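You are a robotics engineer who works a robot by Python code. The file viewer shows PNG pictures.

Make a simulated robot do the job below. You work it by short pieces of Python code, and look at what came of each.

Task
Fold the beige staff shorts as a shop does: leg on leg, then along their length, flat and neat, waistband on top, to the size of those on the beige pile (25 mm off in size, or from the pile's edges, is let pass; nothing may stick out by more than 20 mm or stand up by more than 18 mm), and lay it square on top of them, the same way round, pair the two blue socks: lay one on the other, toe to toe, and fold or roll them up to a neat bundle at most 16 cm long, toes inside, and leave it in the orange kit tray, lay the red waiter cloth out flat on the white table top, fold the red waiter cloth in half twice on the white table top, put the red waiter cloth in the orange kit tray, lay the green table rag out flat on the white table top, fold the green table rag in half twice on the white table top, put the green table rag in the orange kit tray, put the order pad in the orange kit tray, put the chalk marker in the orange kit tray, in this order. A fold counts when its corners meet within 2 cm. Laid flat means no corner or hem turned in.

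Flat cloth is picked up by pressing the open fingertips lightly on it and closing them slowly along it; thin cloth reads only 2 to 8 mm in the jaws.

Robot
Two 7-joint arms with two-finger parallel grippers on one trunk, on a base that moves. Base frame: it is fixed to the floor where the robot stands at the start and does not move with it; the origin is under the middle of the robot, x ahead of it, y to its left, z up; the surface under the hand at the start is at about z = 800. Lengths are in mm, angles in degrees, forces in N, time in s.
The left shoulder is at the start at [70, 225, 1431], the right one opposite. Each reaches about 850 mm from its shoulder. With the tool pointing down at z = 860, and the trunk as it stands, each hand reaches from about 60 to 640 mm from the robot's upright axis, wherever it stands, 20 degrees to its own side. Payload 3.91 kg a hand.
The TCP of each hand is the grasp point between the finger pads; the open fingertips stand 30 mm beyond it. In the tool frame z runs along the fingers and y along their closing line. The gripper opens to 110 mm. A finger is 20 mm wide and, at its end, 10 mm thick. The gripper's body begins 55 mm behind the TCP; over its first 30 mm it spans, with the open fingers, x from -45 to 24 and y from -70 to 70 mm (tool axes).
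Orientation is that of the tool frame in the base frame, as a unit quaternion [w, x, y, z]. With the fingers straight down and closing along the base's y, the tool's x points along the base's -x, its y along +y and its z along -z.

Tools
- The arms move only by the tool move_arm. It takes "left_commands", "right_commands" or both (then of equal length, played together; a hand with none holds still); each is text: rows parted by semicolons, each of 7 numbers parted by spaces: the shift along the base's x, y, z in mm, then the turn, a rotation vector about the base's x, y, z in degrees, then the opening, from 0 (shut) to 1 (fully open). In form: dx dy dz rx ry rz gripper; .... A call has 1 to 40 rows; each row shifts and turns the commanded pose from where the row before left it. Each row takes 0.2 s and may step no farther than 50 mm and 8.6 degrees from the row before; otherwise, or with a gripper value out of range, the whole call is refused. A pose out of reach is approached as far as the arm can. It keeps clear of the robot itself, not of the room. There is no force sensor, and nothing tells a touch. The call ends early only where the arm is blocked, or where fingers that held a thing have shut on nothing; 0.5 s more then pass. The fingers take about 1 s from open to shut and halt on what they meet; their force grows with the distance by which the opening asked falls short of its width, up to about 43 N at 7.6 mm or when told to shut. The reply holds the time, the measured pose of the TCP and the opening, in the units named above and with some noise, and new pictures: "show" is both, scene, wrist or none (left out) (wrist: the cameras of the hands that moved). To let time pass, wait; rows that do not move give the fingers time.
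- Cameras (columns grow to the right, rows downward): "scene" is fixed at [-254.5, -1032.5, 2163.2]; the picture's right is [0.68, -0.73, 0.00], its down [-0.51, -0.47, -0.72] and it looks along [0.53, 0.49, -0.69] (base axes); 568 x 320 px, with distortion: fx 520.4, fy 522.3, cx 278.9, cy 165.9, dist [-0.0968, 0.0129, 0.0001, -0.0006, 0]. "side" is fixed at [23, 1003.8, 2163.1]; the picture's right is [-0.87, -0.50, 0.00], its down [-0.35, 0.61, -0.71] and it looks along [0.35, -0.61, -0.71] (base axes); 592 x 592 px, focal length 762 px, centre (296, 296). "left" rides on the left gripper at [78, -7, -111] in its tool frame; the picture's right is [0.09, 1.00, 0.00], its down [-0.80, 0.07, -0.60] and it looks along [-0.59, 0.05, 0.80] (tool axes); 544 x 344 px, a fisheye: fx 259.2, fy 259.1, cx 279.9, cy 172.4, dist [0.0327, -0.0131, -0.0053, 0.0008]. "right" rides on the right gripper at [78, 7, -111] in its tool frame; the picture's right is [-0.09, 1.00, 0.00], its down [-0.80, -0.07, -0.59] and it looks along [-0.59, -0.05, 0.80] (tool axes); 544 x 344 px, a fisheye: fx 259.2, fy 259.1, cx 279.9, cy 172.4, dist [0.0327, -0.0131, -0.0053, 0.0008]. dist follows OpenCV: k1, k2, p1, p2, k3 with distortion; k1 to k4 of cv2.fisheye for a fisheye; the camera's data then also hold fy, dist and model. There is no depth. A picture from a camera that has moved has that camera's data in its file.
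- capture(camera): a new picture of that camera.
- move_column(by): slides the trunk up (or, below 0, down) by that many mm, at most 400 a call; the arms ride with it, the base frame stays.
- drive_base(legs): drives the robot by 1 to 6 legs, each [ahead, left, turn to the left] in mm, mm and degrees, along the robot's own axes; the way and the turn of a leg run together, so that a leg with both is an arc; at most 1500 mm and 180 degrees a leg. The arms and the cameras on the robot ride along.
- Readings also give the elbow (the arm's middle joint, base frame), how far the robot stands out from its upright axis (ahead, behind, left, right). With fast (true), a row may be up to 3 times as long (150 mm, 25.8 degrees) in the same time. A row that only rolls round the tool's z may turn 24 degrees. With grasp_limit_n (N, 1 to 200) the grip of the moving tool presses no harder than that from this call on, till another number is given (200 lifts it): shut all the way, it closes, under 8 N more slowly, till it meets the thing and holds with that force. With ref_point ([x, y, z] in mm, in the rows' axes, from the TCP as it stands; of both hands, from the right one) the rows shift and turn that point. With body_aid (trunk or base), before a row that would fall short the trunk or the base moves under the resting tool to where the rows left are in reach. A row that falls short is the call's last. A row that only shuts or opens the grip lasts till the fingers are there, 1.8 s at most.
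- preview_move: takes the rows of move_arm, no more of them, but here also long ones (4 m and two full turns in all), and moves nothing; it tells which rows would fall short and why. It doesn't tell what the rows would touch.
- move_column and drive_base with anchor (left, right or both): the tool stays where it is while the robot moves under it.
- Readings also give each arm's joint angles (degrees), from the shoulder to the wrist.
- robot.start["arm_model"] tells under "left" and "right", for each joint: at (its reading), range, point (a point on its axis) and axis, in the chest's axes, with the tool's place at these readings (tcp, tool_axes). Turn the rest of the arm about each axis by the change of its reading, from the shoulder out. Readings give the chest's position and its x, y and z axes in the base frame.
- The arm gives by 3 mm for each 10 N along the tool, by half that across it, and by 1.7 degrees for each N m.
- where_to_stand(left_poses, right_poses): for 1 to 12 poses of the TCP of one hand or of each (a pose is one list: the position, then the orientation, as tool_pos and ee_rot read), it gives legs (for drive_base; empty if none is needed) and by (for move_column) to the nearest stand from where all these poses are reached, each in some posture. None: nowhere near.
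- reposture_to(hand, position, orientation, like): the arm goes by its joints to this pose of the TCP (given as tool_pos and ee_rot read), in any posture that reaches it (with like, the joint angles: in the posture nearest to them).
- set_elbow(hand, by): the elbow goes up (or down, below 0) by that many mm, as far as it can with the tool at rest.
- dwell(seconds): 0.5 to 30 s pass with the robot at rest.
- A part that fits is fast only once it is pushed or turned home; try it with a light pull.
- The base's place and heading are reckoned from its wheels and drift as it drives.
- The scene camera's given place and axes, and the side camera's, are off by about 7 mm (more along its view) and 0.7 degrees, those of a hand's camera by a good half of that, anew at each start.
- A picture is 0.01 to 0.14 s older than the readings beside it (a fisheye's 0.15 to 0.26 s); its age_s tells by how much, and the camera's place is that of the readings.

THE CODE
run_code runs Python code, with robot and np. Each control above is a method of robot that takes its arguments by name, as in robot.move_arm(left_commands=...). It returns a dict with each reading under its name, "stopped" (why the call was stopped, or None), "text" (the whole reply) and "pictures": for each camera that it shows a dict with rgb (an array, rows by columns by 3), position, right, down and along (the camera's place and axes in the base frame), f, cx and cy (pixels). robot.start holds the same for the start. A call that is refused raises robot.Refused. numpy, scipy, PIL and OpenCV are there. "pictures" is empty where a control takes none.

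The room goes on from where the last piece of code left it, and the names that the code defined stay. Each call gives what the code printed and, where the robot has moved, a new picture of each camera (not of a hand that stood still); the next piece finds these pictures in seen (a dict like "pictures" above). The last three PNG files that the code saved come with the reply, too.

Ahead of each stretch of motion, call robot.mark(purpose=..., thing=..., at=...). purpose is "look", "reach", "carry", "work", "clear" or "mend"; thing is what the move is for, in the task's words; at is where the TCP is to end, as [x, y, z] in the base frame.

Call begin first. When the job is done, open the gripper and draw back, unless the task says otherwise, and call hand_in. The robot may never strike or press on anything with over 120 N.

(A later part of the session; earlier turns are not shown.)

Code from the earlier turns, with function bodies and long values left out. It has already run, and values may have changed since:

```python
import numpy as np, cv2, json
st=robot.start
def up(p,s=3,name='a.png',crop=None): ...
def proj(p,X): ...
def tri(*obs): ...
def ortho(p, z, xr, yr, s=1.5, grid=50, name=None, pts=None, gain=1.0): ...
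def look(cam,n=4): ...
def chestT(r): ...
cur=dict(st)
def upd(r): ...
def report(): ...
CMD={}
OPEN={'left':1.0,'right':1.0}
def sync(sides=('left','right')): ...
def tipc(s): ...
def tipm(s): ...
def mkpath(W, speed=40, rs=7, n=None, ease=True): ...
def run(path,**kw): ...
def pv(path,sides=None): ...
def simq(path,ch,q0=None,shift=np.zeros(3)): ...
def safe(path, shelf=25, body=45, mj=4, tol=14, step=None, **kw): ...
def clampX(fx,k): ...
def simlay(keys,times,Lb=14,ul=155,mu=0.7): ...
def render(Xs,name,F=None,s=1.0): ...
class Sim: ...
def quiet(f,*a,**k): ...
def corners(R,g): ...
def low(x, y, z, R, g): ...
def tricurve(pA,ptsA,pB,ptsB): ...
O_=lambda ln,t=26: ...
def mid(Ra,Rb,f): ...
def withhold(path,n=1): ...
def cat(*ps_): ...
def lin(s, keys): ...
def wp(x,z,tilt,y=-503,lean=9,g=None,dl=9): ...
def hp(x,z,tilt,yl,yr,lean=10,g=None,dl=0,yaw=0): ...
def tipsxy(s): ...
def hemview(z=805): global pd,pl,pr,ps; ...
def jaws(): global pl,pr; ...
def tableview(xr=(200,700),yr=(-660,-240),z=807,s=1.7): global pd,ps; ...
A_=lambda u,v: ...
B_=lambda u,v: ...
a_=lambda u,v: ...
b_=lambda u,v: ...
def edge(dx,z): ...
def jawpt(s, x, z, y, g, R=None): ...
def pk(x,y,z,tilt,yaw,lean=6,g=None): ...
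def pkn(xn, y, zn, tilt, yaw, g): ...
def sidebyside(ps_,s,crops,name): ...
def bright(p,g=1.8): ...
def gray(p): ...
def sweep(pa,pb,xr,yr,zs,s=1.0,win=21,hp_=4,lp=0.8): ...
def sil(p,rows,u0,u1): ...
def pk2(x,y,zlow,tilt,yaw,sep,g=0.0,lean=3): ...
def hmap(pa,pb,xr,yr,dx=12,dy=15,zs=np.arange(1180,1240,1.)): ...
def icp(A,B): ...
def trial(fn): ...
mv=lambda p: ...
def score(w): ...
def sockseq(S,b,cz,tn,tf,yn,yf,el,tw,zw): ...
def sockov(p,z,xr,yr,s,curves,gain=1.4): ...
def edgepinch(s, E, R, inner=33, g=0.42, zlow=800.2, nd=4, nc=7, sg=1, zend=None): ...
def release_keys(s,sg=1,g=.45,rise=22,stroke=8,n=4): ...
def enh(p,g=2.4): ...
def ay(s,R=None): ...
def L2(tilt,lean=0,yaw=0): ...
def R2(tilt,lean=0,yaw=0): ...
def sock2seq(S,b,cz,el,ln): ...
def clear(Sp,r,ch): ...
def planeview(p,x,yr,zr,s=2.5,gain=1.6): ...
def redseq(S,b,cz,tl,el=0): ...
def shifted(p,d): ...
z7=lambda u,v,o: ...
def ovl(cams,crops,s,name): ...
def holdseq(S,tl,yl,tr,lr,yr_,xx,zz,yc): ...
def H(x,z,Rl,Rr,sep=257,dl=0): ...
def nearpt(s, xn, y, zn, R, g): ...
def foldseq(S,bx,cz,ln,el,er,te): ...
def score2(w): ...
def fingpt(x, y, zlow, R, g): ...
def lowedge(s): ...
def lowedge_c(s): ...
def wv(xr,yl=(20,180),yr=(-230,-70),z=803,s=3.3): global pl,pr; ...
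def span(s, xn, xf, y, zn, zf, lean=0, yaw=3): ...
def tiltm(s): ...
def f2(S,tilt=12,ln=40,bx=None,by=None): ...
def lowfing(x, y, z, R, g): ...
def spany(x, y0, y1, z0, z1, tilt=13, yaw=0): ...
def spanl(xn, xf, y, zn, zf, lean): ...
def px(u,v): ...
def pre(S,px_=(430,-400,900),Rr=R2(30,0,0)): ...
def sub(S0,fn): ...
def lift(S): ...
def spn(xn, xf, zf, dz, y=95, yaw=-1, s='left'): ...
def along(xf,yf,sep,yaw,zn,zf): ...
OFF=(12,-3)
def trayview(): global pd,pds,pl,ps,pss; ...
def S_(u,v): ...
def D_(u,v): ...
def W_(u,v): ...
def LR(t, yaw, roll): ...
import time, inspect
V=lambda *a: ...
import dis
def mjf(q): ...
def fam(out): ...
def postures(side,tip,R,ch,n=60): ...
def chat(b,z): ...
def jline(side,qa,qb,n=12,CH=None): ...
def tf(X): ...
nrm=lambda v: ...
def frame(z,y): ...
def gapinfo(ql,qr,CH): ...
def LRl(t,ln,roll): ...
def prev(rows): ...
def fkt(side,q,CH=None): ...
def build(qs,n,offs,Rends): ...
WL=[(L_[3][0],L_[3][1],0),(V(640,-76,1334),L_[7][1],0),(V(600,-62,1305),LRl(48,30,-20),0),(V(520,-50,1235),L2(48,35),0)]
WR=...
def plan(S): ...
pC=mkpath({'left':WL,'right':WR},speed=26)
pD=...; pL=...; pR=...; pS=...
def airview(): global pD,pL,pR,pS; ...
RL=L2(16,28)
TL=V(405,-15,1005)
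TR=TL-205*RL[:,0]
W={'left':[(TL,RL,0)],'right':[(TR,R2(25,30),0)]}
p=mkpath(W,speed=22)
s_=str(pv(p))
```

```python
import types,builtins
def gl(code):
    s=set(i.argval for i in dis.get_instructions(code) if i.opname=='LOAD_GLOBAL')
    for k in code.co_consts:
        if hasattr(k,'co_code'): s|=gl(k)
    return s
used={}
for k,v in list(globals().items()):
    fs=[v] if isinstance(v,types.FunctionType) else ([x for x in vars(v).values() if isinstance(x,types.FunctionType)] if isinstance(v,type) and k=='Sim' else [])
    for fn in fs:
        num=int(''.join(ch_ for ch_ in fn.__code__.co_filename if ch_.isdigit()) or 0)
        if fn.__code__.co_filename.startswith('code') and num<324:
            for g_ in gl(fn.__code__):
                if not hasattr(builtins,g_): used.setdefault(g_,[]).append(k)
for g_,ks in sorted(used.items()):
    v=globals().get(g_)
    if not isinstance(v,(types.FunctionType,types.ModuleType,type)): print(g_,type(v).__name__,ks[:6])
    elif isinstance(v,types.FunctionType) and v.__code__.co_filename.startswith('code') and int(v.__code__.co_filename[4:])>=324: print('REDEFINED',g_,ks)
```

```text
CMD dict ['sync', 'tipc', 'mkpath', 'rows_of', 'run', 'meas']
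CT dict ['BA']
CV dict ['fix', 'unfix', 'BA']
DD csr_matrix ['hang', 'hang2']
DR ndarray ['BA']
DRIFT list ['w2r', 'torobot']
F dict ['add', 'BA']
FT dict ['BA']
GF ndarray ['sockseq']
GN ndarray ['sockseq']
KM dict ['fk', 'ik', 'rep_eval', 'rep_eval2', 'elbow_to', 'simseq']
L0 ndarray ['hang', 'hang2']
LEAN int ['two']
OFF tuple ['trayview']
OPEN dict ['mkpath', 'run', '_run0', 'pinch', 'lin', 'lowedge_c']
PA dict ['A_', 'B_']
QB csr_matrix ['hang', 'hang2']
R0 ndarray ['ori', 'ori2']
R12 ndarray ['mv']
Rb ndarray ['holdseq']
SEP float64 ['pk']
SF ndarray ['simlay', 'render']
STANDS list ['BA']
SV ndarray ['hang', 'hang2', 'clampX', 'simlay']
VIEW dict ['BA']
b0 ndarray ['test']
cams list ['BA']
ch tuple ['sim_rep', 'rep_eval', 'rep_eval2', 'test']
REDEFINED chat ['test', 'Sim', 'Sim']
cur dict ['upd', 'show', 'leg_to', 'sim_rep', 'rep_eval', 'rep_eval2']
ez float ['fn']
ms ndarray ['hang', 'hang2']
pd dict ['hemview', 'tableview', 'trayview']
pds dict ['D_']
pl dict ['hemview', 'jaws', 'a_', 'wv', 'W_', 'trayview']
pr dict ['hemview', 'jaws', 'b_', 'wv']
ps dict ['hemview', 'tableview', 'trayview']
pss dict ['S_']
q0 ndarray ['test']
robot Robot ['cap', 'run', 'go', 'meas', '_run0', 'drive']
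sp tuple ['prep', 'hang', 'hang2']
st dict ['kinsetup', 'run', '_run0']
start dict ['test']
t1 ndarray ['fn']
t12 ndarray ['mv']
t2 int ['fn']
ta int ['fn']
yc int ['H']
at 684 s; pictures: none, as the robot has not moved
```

```python
R0=np.diag([-1.,1,-1])
print(np.round(L2(20,15),2)); print(np.round(R2(20,30),2))
print('left',np.round(CMD['left'][1],2)); print('right',np.round(CMD['right'][1],2))
print(st, OPEN)
```

```text
0.33  0.72 -0.6 ]]
right [[-0.4  -0.88  0.25]
 [-0.43  0.42  0.8 ]
 [-0.81  0.21 -0.55]]
{'stopped': None, 'text': 'time_s: 0.0\nleft_tool_pos: [482.0, 67.3, 1455.8]\nleft_ee_rot: [-0.001, 0.0, 1.0, 0.0]\nleft_grip_width: 110.0\nleft_joint angles: [153.4, 5.8, -131.4, 82.9, -73.5, 65.6, 152.3]\nleft_elbow: [216.0, 240.0, 1693.0]\nright_tool_pos: [393.6, -206.3, 1447.5]\nright_ee_rot: [0.0, 0.0, 1.0, 0.002]\nright_grip_width: 110.0\nright_joint angles: [-13.3, 146.3, 46.8, 109.9, -83.9, 57.2, 144.7]\nright_elbow: [143.0, -379.0, 1678.0]\ntrunk travel left (down, up): [-926.0, 14.0]\nrobot x, y, heading: [0.5, -1.0, -0.2]\nstands out: [530.0, 260.0, 310.0, 460.0]\nchest position: [5.0, -1.1, 1430.6]\nchest axes: [[1.0, 0.0, -0.0035], [0.0, 1.0, 0.0008], [0.0035, -0.0008, 1.0]]', 'time_s': 0.0, 'left_tool_pos': [482.0, 67.3, 1455.8], 'left_ee_rot': [-0.001, 0.0, 1.0, 0.0], 'left_grip_width': 110.0, 'left_joint angles': [153.4, 5.8, -131.4, 82.9, -73.5, 65.6, 152.3], 'left_elbow': [216.0, 240.0, 1693.0], 'right_tool_pos': [393.6, -206.3, 1447.5], 'right_ee_rot': [0.0, 0.0, 1.0, 0.002], 'right_grip_width': 110.0, 'right_joint angles': [-13.3, 146.3, 46.8, 109.9, -83.9, 57.2, 144.7], 'right_elbow': [143.0, -379.0, 1678.0], 'trunk travel left (down, up)': [-926.0, 14.0], 'robot x, y, heading': [0.5, -1.0, -0.2], 'stands out': [530.0, 260.0, 310.0, 460.0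], 'chest position': [5.0, -1.1, 1430.6], 'chest axes': [[1.0, 0.0, -0.0035], [0.0, 1.0, 0.0008], [0.0035, -0.0008, 1.0]], 'pictures': {'scene': {'position': array([ -254.5, -1032.5,  2163.2]), 'right': array([ 0.6781, -0.735 ,  0.    ]), 'down': array([-0.5106, -0.471 , -0.7193]), 'along': array([ 0.5287,  0.4877, -0.6947]), 'f': 520.4, 'cx': 278.9, 'cy': 165.9, 'fy': 522.3, 'dist': array([-0.0968,  0.0129,  0.0001, -0.0006,  0.    ]), 'model': 'radial', 'age_s': 0.045, 'rgb': array([[[167, 172, 177],
        [164, 170, 174],
        [162, 167, 171],
        ...,
        [149, 152, 158],
        [147, 151, 157],
        [147, 151, 158]],

       [[161, 165, 170],
        [157, 161, 166],
        [153, 157, 162],
        ...,
        [148, 152, 158],
        [149, 152, 158],
        [149, 152, 158]],

       [[154, 158, 162],
        [147, 151, 156],
        [146, 149, 155],
        ...,
        [148, 153, 159],
        [148, 153, 159],
        [148, 152, 158]],

       ...,

       [[152, 150, 142],
        [151, 150, 141],
        [150, 148, 139],
        ...,
        [ 23,  26,  28],
        [ 25,  27,  31],
        [ 29,  31,  34]],

       [[148, 147, 136],
        [149, 148, 138],
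        [150, 148, 139],
        ...,
        [ 25,  27,  31],
        [ 29,  31,  35],
        [ 32,  34,  37]],

       [[149, 148, 137],
        [148, 146, 136],
        [146, 145, 135],
        ...,
        [ 28,  30,  34],
        [ 30,  32,  36],
        [ 33,  35,  37]]], shape=(320, 568, 3), dtype=uint8)}, 'right': {'position': array([ 315. , -199.9, 1559.5]), 'right': array([0.0895, 0.996 , 0.0023]), 'down': array([ 0.8013, -0.0734,  0.5939]), 'along': array([ 0.5917, -0.0513, -0.8045]), 'f': 259.2, 'cx': 279.9, 'cy': 172.4, 'fy': 259.1, 'dist': array([ 0.0327, -0.0131, -0.0053,  0.0008]), 'model': 'fisheye', 'age_s': 0.231, 'rgb': array([[[0, 0, 0],
        [0, 1, 1],
        [0, 0, 0],
        ...,
        [0, 0, 0],
        [2, 0, 0],
        [2, 0, 0]],

       [[1, 1, 1],
        [0, 0, 0],
        [0, 0, 0],
        ...,
        [0, 0, 0],
        [0, 0, 0],
        [1, 0, 1]],

       [[0, 0, 0],
        [0, 1, 0],
        [1, 2, 0],
        ...,
        [0, 0, 0],
        [0, 0, 0],
        [1, 1, 4]],

       ...,

       [[0, 0, 0],
        [0, 0, 0],
        [0, 0, 0],
        ...,
        [0, 0, 0],
        [0, 0, 0],
        [1, 0, 0]],

       [[0, 2, 0],
        [0, 0, 0],
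        [0, 0, 0],
        ...,
        [0, 0, 0],
        [0, 0, 0],
        [0, 0, 0]],

       [[2, 3, 2],
        [0, 0, 0],
        [3, 3, 2],
        ...,
        [0, 0, 0],
        [0, 0, 0],
        [0, 0, 0]]], shape=(344, 544, 3), dtype=uint8)}, 'left': {'position': array([ 402.8,   60.6, 1567.7]), 'right': array([-8.680e-02,  9.962e-01, -4.000e-04]), 'down': array([0.8023, 0.0702, 0.5929]), 'along': array([ 0.5907,  0.0512, -0.8053]), 'f': 259.2, 'cx': 279.9, 'cy': 172.4, 'fy': 259.1, 'dist': array([ 0.0327, -0.0131, -0.0053,  0.0008]), 'model': 'fisheye', 'age_s': 0.179, 'rgb': array([[[0, 0, 0],
        [0, 0, 0],
        [0, 0, 1],
        ...,
        [0, 1, 0],
        [0, 0, 0],
        [0, 0, 0]],

       [[0, 0, 0],
        [0, 0, 1],
        [0, 1, 0],
        ...,
        [0, 0, 0],
        [0, 0, 0],
        [0, 0, 0]],

       [[1, 1, 0],
        [0, 0, 0],
        [0, 0, 0],
        ...,
        [0, 0, 0],
        [0, 0, 0],
        [1, 1, 1]],

       ...,

       [[0, 0, 1],
        [0, 0, 0],
        [0, 0, 0],
        ...,
        [0, 0, 0],
        [1, 0, 0],
        [0, 0, 0]],

       [[0, 0, 0],
        [0, 0, 0],
        [1, 0, 0],
        ...,
        [0, 0, 0],
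        [0, 0, 0],
        [0, 0, 0]],

       [[1, 1, 0],
        [0, 0, 0],
        [0, 0, 0],
        ...,
        [0, 0, 0],
        [1, 1, 1],
        [0, 0, 0]]], shape=(344, 544, 3), dtype=uint8)}, 'side': {'position': array([  23. , 1003.8, 2163.1]), 'right': array([-0.8676, -0.4973,  0.    ]), 'down': array([-0.3515,  0.6132, -0.7074]), 'along': array([ 0.3518, -0.6137, -0.7068]), 'f': 762.5, 'cx': 296.0, 'cy': 296.0, 'age_s': 0.029, 'rgb': array([[[157, 161, 171],
        [156, 161, 172],
        [155, 161, 170],
        ...,
        [120, 122, 128],
        [120, 122, 125],
        [119, 124, 129]],

       [[159, 165, 175],
        [156, 163, 171],
        [157, 163, 172],
        ...,
        [121, 124, 128],
        [120, 123, 127],
        [119, 126, 129]],

       [[155, 163, 172],
        [156, 164, 171],
        [158, 165, 173],
        ...,
        [121, 125, 129],
        [119, 124, 128],
        [118, 125, 129]],

       ...,

       [[ 91, 109,  92],
        [ 90, 105,  92],
        [ 90, 104,  93],
        ...,
        [ 70,  66,  75],
        [ 68,  64,  74],
        [ 68,  61,  75]],

       [[ 87, 107,  90],
        [ 90, 105,  93],
        [ 90, 105,  93],
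        ...,
        [ 70,  67,  76],
        [ 69,  64,  76],
        [ 67,  62,  75]],

       [[ 86, 105,  89],
        [ 92, 105,  93],
        [ 91, 106,  95],
        ...,
        [ 70,  68,  78],
        [ 70,  66,  77],
        [ 68,  64,  76]]], shape=(592, 592, 3), dtype=uint8)}}, 'arm_model': {'left': {'at': [153.43, 5.81, -131.4, 82.85, -73.46, 65.57, 152.27], 'range': [[-66.0, 170.0], [-23.0, 147.0], [-147.0, 147.0], [2.0, 144.0], [-84.0, 84.0], [-115.0, 115.0], [-172.0, 172.0]], 'point': [[65.0, 156.1, 0.3], [65.0, 226.1, 0.2], [104.8, 235.3, 80.5], [210.1, 241.8, 263.1], [410.1, 38.2, 249.3], [470.7, 69.9, 218.6], [471.0, 69.8, 163.6]], 'axis': [[0.0, -1.0, 0.0008], [-0.896, 0.0004, 0.4442], [-0.4419, -0.1019, -0.8913], [0.6424, 0.6575, -0.3937], [-0.3606, -0.194, -0.9123], [-0.4654, 0.8851, -0.0043], [-0.006, 0.0017, 1.0]], 'slides': [False, False, False, False, False, False, False], 'tcp': [471.8, 69.6, 28.6], 'tool_axes': [[-1.0, -0.0002, -0.006], [-0.0001, 1.0, -0.0017], [0.006, -0.0017, -1.0]]}, 'right': {'at': [-13.34, 146.29, 46.84, 109.93, -83.85, 57.18, 144.71], 'range': [[-66.0, 170.0], [-23.0, 147.0], [-147.0, 147.0], [2.0, 144.0], [-84.0, 84.0], [-115.0, 115.0], [-172.0, 172.0]], 'point': [[65.0, -153.9, 0.5], [65.0, -223.9, 0.6], [82.0, -273.7, 73.5], [136.9, -378.0, 248.5], [330.4, -167.8, 250.5], [382.1, -204.2, 210.1], [382.5, -204.1, 155.1]], 'axis': [[0.0, -1.0, 0.0008], [-0.9738, 0.0002, 0.2273], [0.1891, -0.5544, 0.8105], [-0.624, 0.5694, 0.5351], [0.4363, -0.3143, 0.8432], [0.5777, 0.8162, 0.0053], [0.0073, 0.0013, -1.0]], 'slides': [False, False, False, False, False, False, False], 'tcp': [383.5, -204.0, 20.1], 'tool_axes': [[-1.0, 0.0001, -0.0073], [0.0001, 1.0, 0.0013], [0.0073, 0.0013, -1.0]]}}} {'left': 0.0, 'right': 0.0}
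at 684 s; pictures: none, as the robot has not moved
```

```python
print(np.round(L2(20,15),2).tolist()); print('left',np.round(CMD['left'][1],2).tolist())
RL=L2(16,28); TL=V(385,-15,1005); TR=TL-212*RL[:,0]; print(np.round(TR))
W={'left':[(TL,RL,0)],'right':[(V(305,-168,1088),mid(CMD['right'][1],R2(25,30),.5),0),(TR,R2(25,30),0)]}
W['left']=[((tipc('left')+TL)/2,mid(CMD['left'][1],RL,.5),0),(TL,RL,0)]
def plan(S):
    S.arms(W,'taut')
    S.arms({'left':[(TL+50*RL[:,0],RL,0)]},'slide')
    S.arms({'left':[(V(335,25,975),L2(15,30),0)],'right':[(V(335,-245,975),R2(15,35),0)]},'hang')
    S.arms({'left':[(V(470,25,812),L2(5,30),0)],'right':[(V(470,-245,812),R2(5,35),0)]},'lay')
w,log=trial(plan); print(w)
for l in log: print(l)
p=mkpath(W,speed=22); print(str(pv(p))[:200])
```

```text
[[0.09, 0.94, 0.33], [0.97, 0.0, -0.26], [-0.24, 0.34, -0.91]]
left [[0.83, 0.53, 0.18], [0.45, -0.44, -0.78], [-0.33, 0.72, -0.6]]
[ 358. -202. 1101.]
{'shelf': 126, 'table': 54, 'body': 99, 'mj': 0, 'err': 0, 'gap': 201}
('taut', {'left': ([148, 99, 438, 99], 1, 0, [32, 49, -27, 110, -82, -15, 30]), 'right': ([212, 99, 510, 99], 0, 0, [51, 41, -41, 125, -84, -23, 57])}, 201)
('slide', {'left': ([158, 99, 459, 99], 3, 0, [28, 53, -25, 105, -78, -12, 22])}, 246)
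('hang', {'left': ([164, 99, 465, 99], 6, 0, [14, 60, -19, 116, -72, -8, 24]), 'right': ([206, 99, 510, 99], 2, 0, [28, 52, -39, 118, -65, -15, 34])}, 276)
('lay', {'left': ([126, 66, 359, 99], 9, 0, [45, 29, -43, 45, -71, -9, -9]), 'right': ([128, 54, 358, 99], 18, 0, [46, 23, -54, 50, -63, -4, 3])}, 281)
every row is in reach
at 684 s; pictures: scene, side
```

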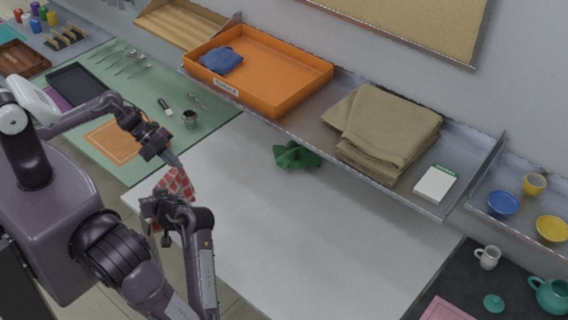

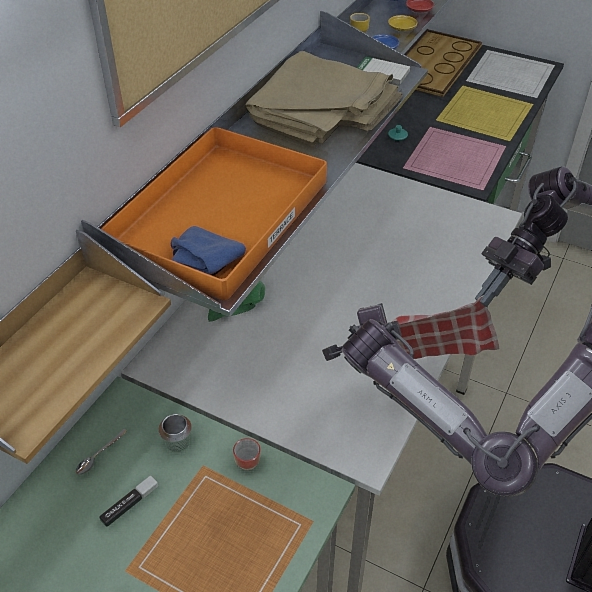

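```python
RL=L2(18,26); TL=V(375,-25,1000); u_=nrm(RL[:,0]+V(0,0,.06)); TR=TL-212*u_
W={'left':[((tipc('left')+TL)/2,mid(CMD['left'][1],RL,.5),0),(TL,RL,0),(TL+30*u_,RL,0)],
   'right':[((tipc('left')+TL)/2-208*nrm(u_+nrm(tipc('left')-tipc('right'))),mid(CMD['right'][1],R2(25,33),.5),0),(TR,R2(25,33),0),(TR,R2(25,33),0)]}
p=mkpath({k:v[:2] for k,v in W.items()},speed=22); s_=str(pv(p)); print(s_[:200])
if 'every row' in s_:
    r=safe(p,mj=-3,tol=45)
    r=run(mkpath({'left':[W['left'][2]]},speed=10))
    print(cur['left_grip_width'],cur['right_grip_width'],np.linalg.norm(tipm('left')-tipm('right'))); airview()
```

```text
every row is in reach
left tip [375.1 -26.5 999.6] err [ 0.1 -1.5 -0.4] w 2.9 q [36, 54, -38, 116, -74, -16, 35]
right tip [ 345.  -219.2 1075.8] err [-0.4  0.9 -1.6] w 2.7 q [44, 52, -41, 130, -72, -18, 49]
left tip [ 3.790e+02 -5.000e-01  9.889e+02] err [-0.1 -3.  -0.2] w 2.7 q [37, 60, -41, 114, -69, -12, 31]
2.7 2.7 237.73014946516957
[(125, 137, 255, 257), (352, 254, 482, 374)]
at 689 s; pictures: scene, right, left, side, a.png, b.png
```

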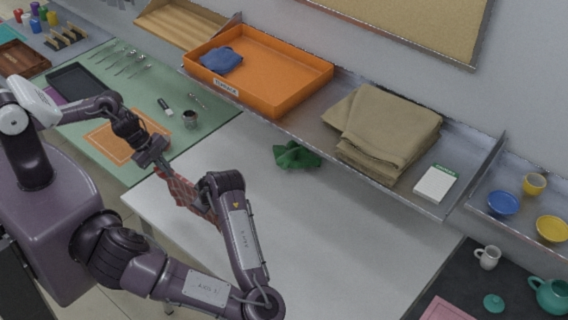

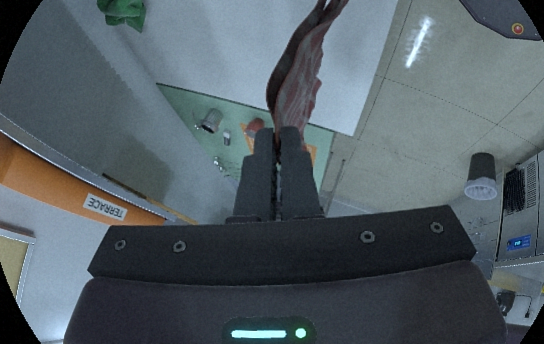

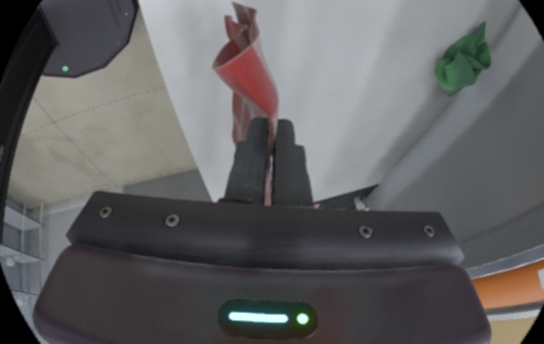

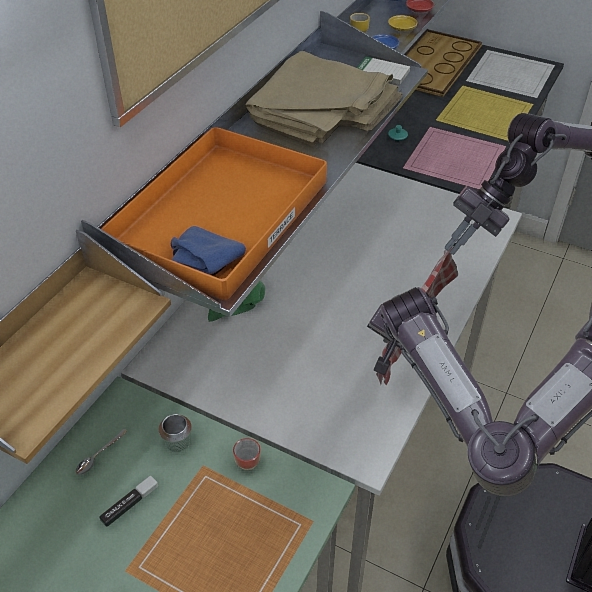

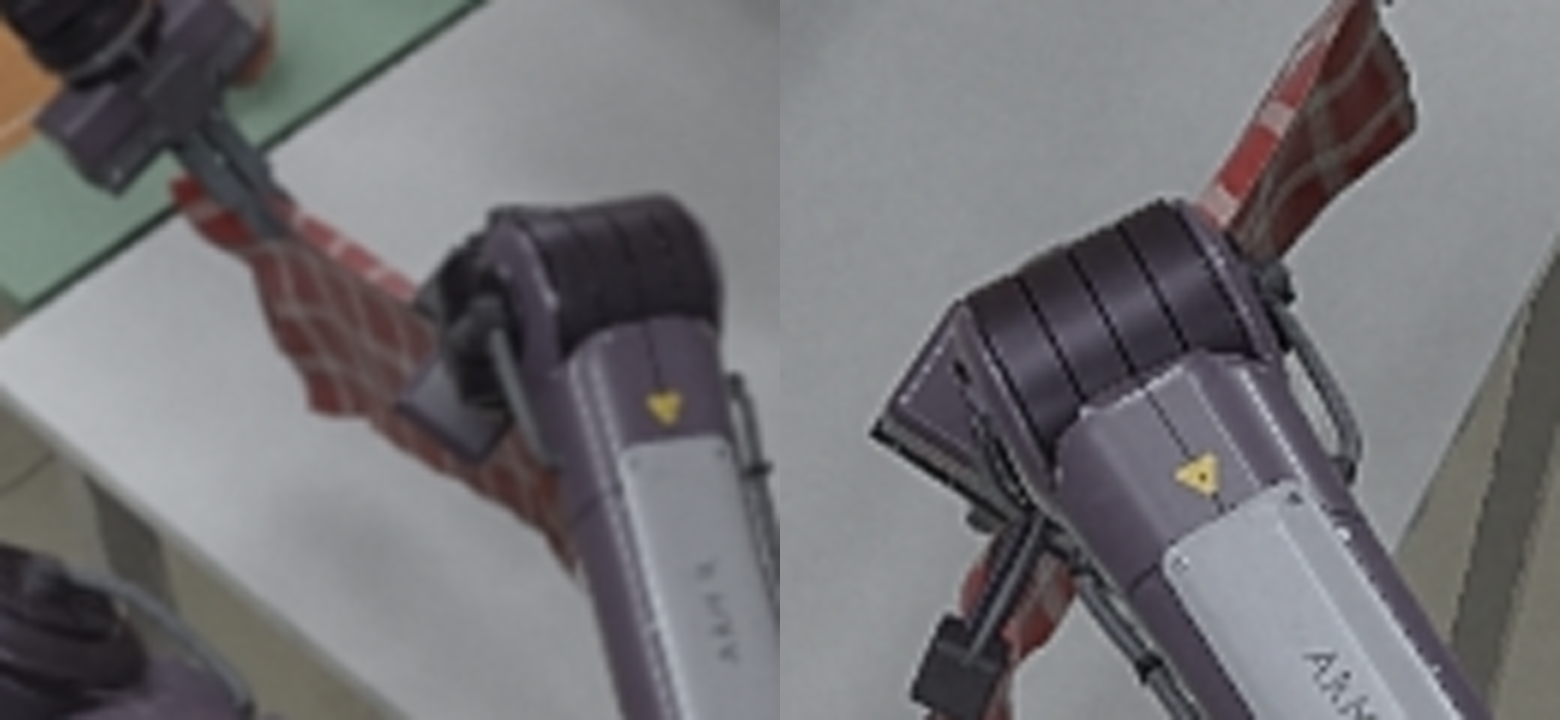

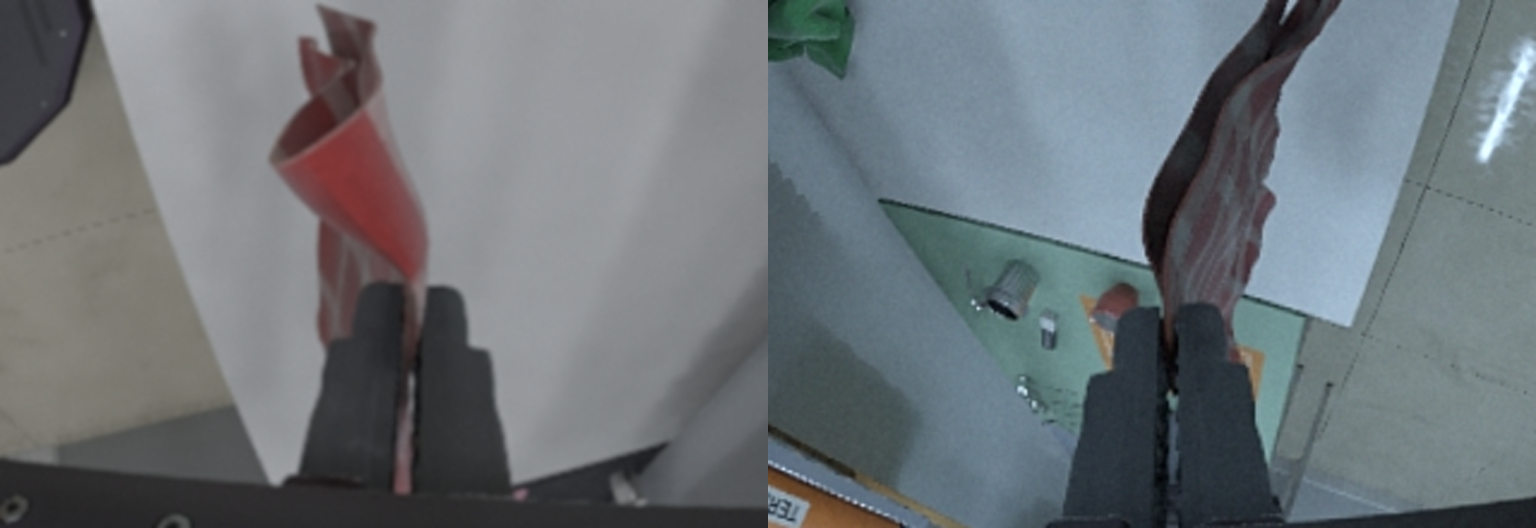

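```python
X,e=tri((pL,213.3,67.5),(shifted(pS,OFF),153.7,167.3)); v=CMD['left'][1].T@(X-tipm('left')); print(np.round(v),e)
rem=np.hypot(v[0]-10,v[1]); print('beyond finger',rem)
ds=float(np.clip(rem-16,0,34)); print(ds)
r=run(mkpath({'left':[(tipc('left')+ds*u_,RL,0)]},speed=10))
upd(robot.move_arm(left_commands=' '.join('%.2f'%x for x in -5*u_)+' 0 0 0 0',grasp_limit_n=200)); sync()
print(cur['left_grip_width'],cur['right_grip_width'],np.linalg.norm(tipm('left')-tipm('right'))); airview()
```

```text
[ 45. -22. -37.] [2.4, 2.4]
beyond finger 41.60844747611357
25.608447476113568
left tip [382.5  23.7 979.9] err [-0.2 -2.3  0.2] w 2.9 q [34, 63, -40, 113, -66, -9, 27]
2.3 2.7 261.35291652124863
[(123, 136, 253, 256), (349, 258, 479, 378)]
at 691 s; pictures: scene, left, side, a.png, b.png
```

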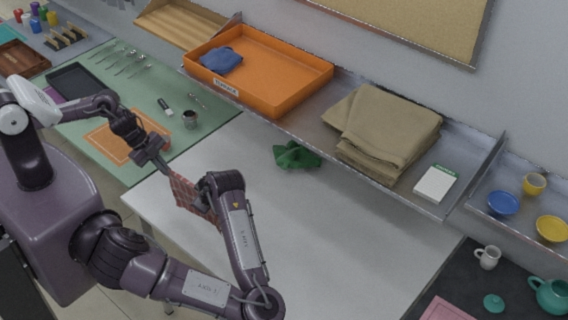

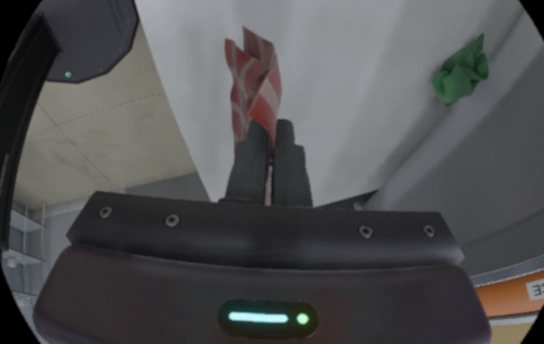

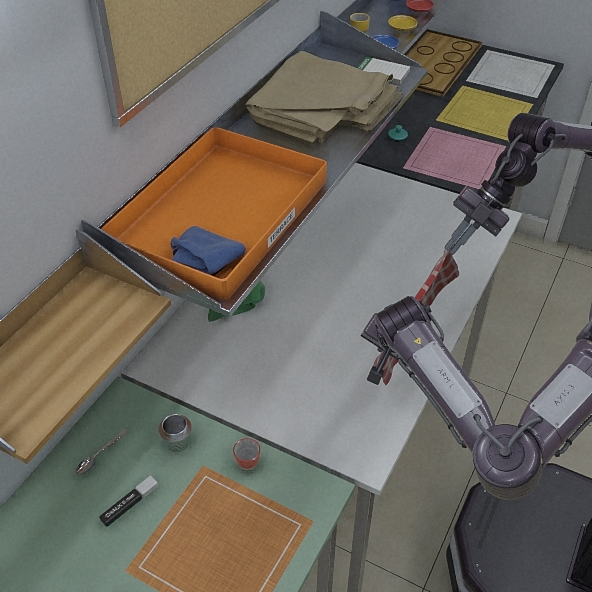

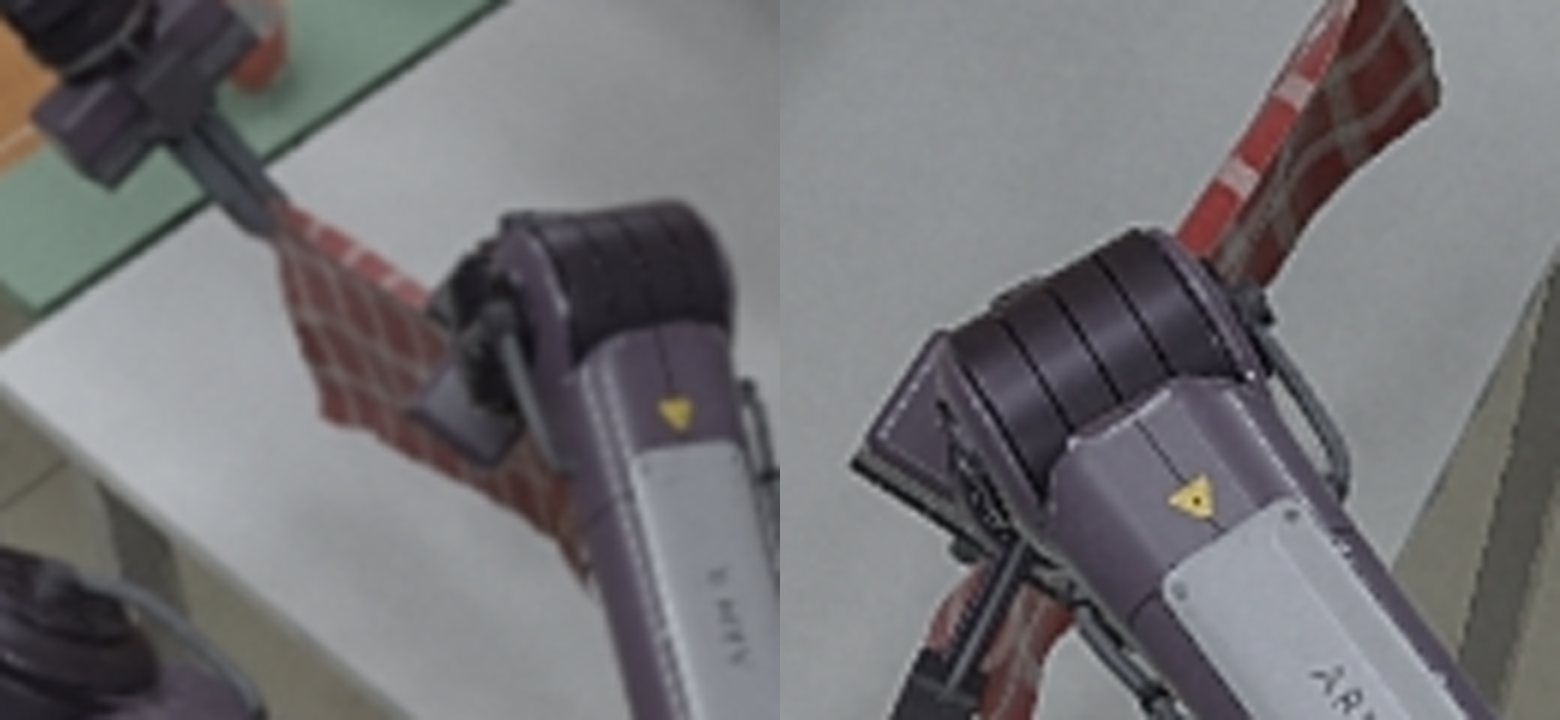

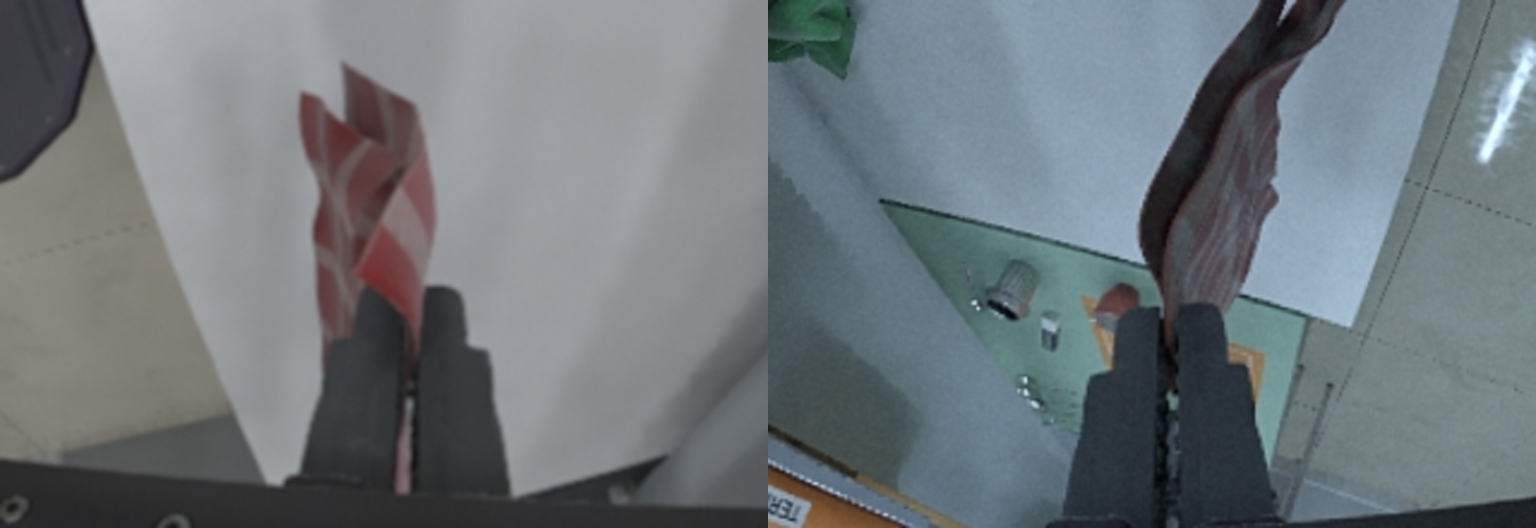

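```python
yl,yr=22,-240
def pair(x,z,t,ll=18,lr=35,g=0,dy=0): return (V(x,yl+dy,z),L2(t,ll),g),(V(x,yr-dy,z),R2(t,lr),g)
K=[pair(300,985,16,24,35),pair(280,930,12,22,35),pair(335,885,8,20,35),pair(400,840,2,18,35),pair(452,811,-4,16,35)]
WD={'left':[k[0] for k in K],'right':[k[1] for k in K]}
def plan(S):
    for i,k in enumerate(K): S.arms({'left':[k[0]],'right':[k[1]]},str(i))
w,log=trial(plan); print(w)
for l in log: print(l)
pD_=mkpath(WD,speed=20); print(len(pD_['left'][0]),str(pv(pD_))[:300])
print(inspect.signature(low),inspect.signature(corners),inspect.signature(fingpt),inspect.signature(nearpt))
```

```text
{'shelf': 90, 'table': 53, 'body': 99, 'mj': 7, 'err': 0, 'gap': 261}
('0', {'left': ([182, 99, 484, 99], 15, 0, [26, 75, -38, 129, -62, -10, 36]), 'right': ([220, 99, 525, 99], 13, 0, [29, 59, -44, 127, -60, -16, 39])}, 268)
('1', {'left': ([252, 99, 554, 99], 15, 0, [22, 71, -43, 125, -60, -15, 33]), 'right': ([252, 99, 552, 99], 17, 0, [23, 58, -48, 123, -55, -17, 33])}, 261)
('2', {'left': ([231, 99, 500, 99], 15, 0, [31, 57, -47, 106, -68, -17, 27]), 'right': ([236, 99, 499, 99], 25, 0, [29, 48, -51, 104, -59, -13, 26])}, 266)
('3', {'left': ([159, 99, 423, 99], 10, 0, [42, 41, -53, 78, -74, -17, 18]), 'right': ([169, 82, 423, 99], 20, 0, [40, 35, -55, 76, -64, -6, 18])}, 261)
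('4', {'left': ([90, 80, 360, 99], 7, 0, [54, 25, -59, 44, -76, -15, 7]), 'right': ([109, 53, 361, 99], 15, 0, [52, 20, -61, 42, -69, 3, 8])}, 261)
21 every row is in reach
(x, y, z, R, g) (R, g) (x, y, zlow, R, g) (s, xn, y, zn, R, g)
at 691 s; pictures: scene, side
```

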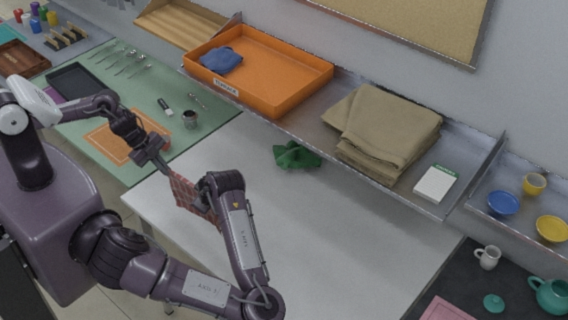

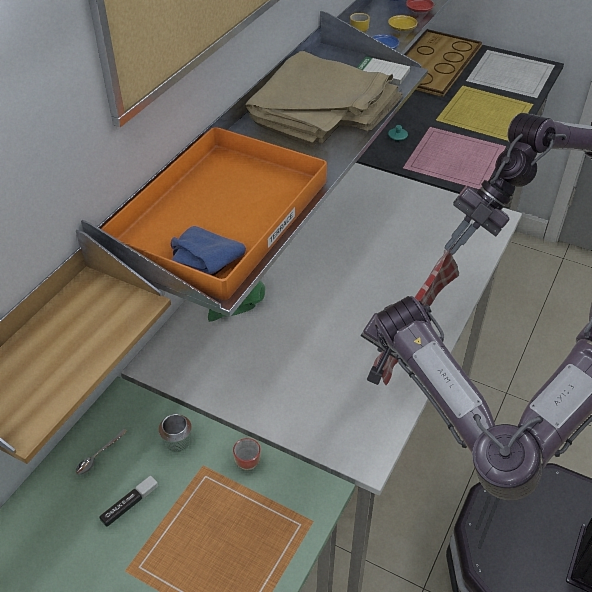

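```python
K=[pair(290,985,15,24,35),pair(268,928,11,22,35),pair(335,882,7,20,35),pair(402,838,1,18,35),pair(452,812,-4,16,35)]
pD_=mkpath({'left':[k[0] for k in K],'right':[k[1] for k in K]},speed=19)
robot.mark(purpose='mend',thing='red waiter cloth',at=[454,30,841])
r=safe(pD_,mj=-3,tol=45); report()
wv((270,520),(-110,80),(-300,-110)); tableview((250,560),(-320,100),803,2.2)
```

```text
left tip [452.   22.1 813. ] err [-0.4  0.1  1. ] w 2.3 q [52, 27, -58, 49, -76, -16, 9]
right tip [ 451.8 -238.4  815.1] err [-0.3  1.3  2.9] w 2.7 q [51, 22, -59, 46, -69, 2, 9]
left shelf,table,wall,body [96, 84, 365, 99] elbow [196.0, 182.0, 1160.0]
right shelf,table,wall,body [112, 58, 365, 99] elbow [202.0, -484.0, 1146.0]
arms 258
at 696 s; pictures: scene, right, left, side, a.png, c.png, b.png
```

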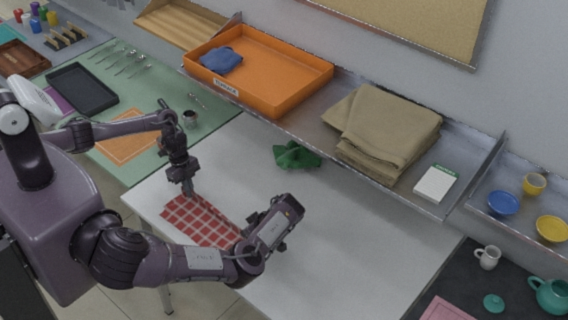

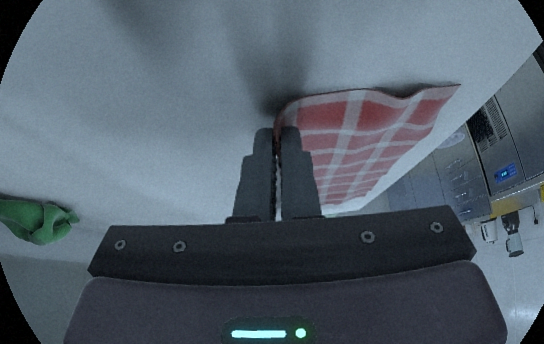

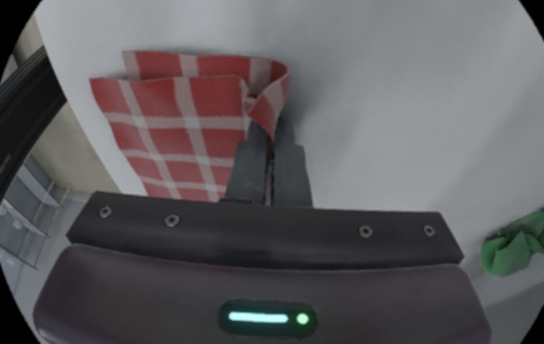

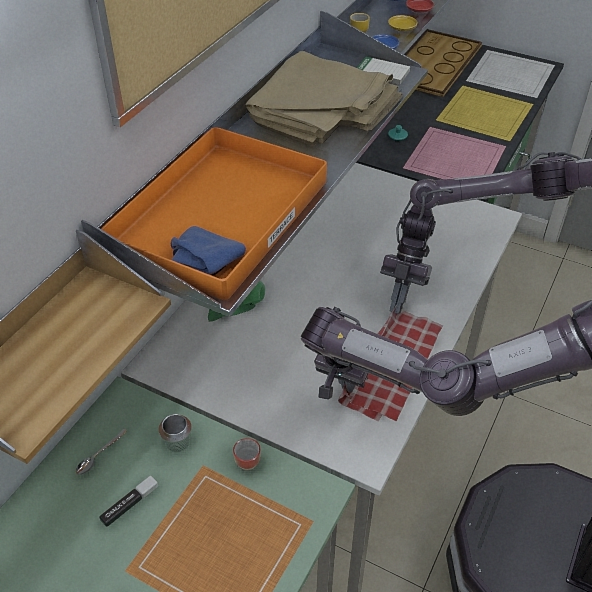

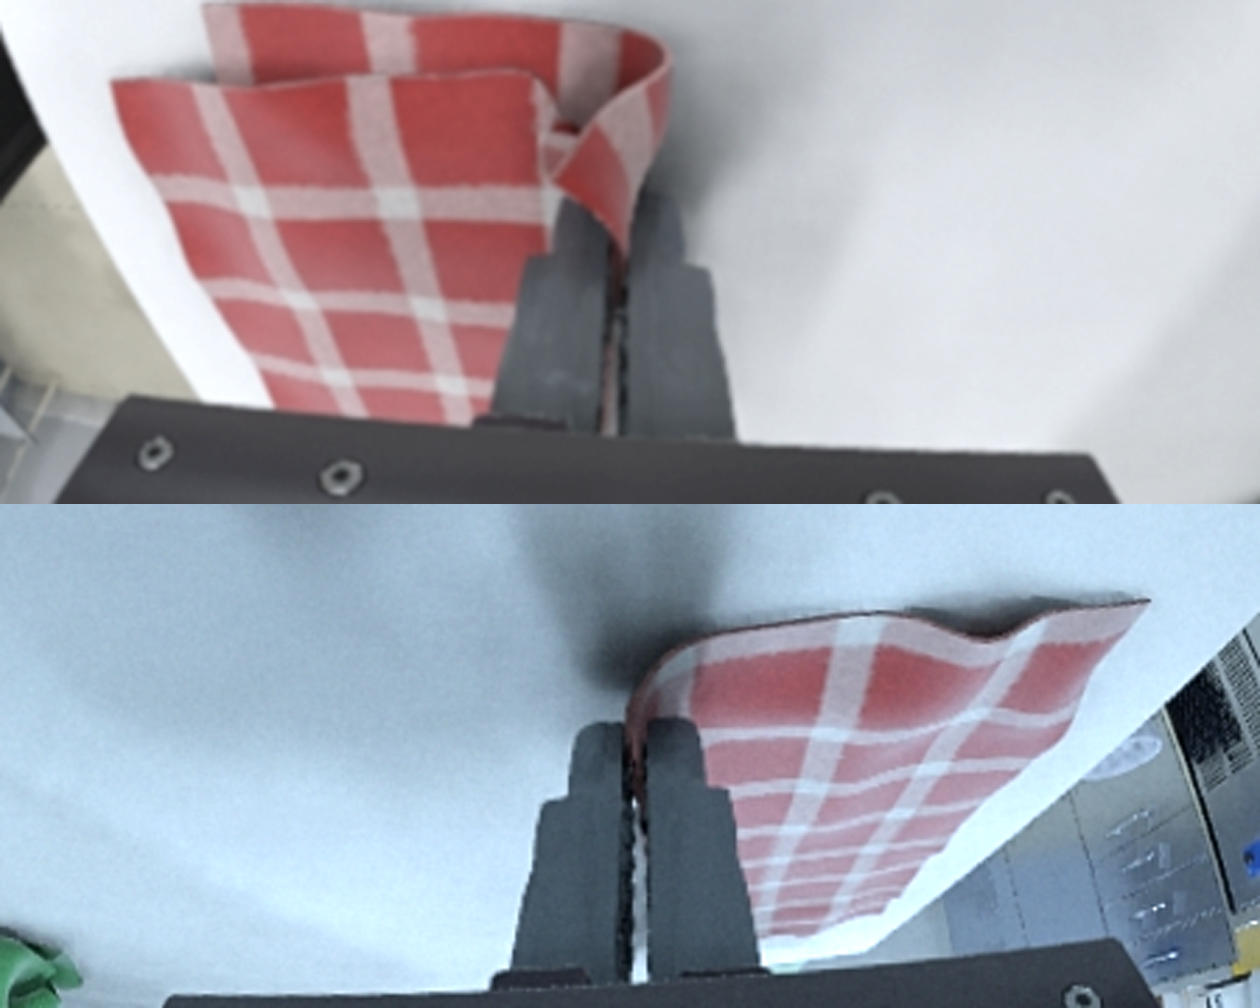

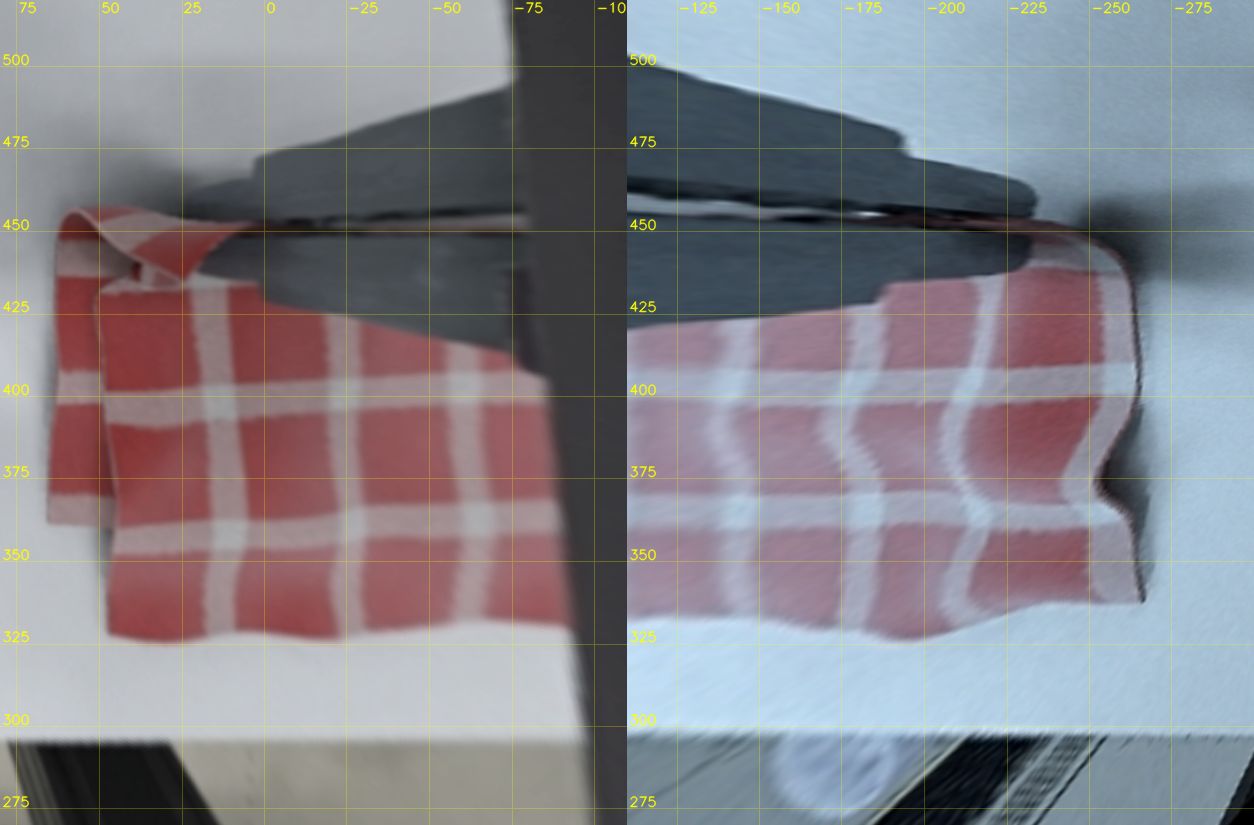

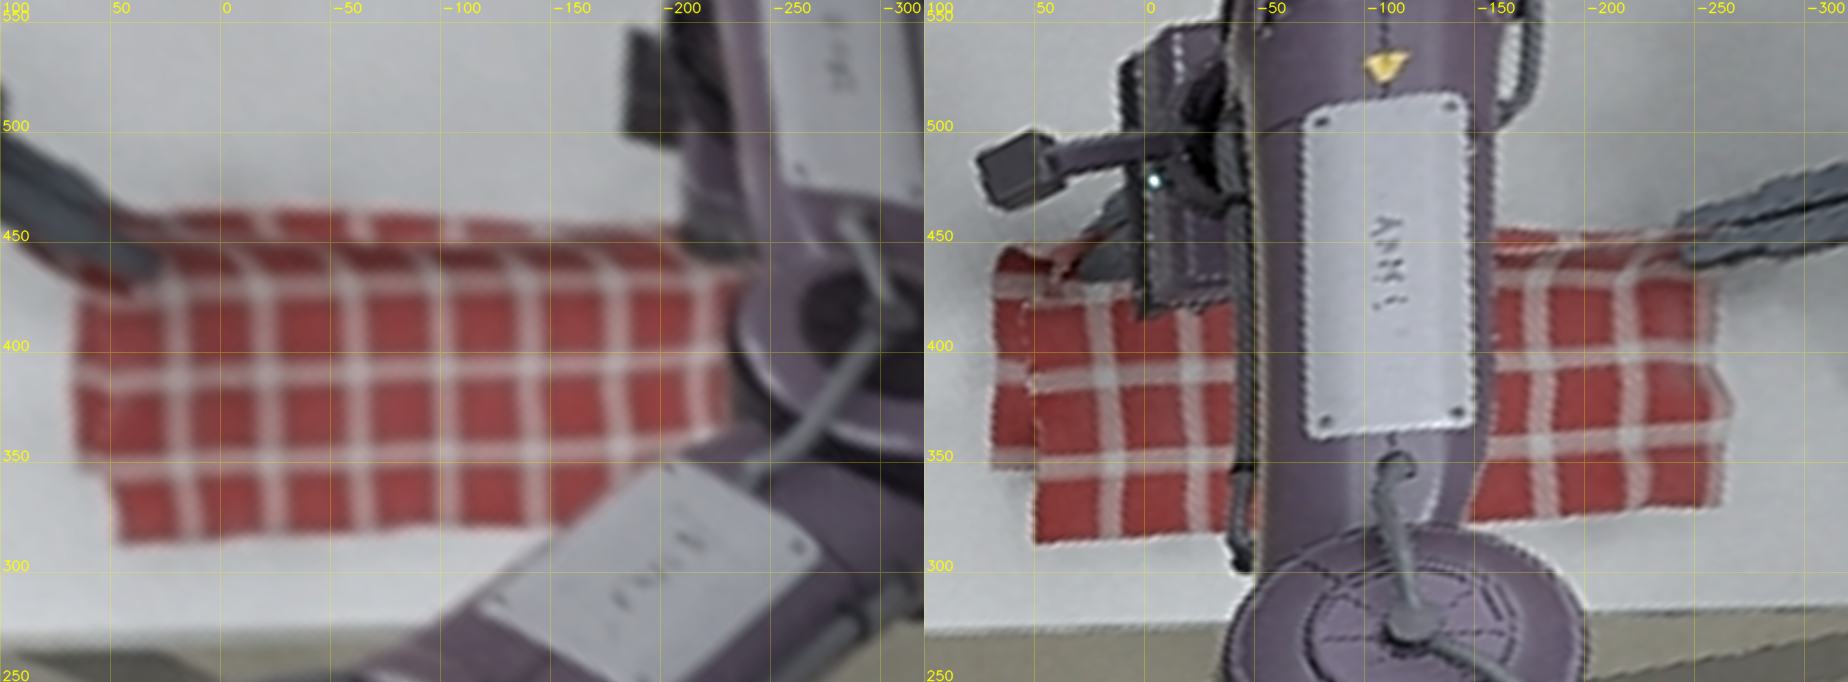

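```python
def fpair(side,Pn,Pf,lean=0):
    Pn=np.array(Pn,float); Pf=np.array(Pf,float); dd=Pf-Pn; L=np.linalg.norm(dd); a=dd/L
    y=a if side=='left' else -a
    z=V(0,0,-1); z=nrm(z-y*(z@y)); x=np.cross(y,z)
    c_,s__=np.cos(np.radians(lean)),np.sin(np.radians(lean))
    z2=z*c_-x*s__; x2=x*c_+z*s__
    R=np.column_stack([x2,y,z2])
    tip=(Pn+Pf)/2-(x2*8*np.sign(lean) if abs(lean)>2 else 0)
    return tip,R,(L-10)/110
print(np.round(fpair('left',(400,0,801),(450,0,801),16)[1],2).tolist(),np.round(L2(0,16),2).tolist())
robot.mark(purpose='mend',thing='red waiter cloth',at=[420,45,870])
t_=tipc('left'); R_l=CMD['left'][1]
W=[(t_+V(13,0,-2),R_l,.26),(t_+V(48,4,-3),L2(-2,14),.3),(V(470,45,850),L2(0,10,-10),.36),(V(420,50,845),L2(0,5,-20),.4)]
p=mkpath({'left':W},speed=16); print(simq(p,chestT(cur)),str(pv(p))[:150])
r=safe(p,mj=-3,tol=45)
pL=look('left',3); ortho(pL,802,(300,520),(-90,110),4,25,'a.png'); up(pL,2.5,'c.png',(40,0,500,220))
```

```text
[[0.0, 1.0, 0.0], [0.96, 0.0, -0.28], [-0.28, 0.0, -0.96]] [[-0.0, 1.0, 0.0], [0.96, 0.0, -0.28], [-0.28, -0.0, -0.96]]
{'left': ([56, 79, 316, 99], 2, 0, [54, 35, -64, 68, -82, -23, 4])} every row is in reach
left tip [419.8  51.2 845. ] err [-0.4  1.2  0. ] w 42.4 q [61, 38, -78, 73, -76, -14, 9]
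at 699 s; pictures: scene, left, side, a.png, c.png
```

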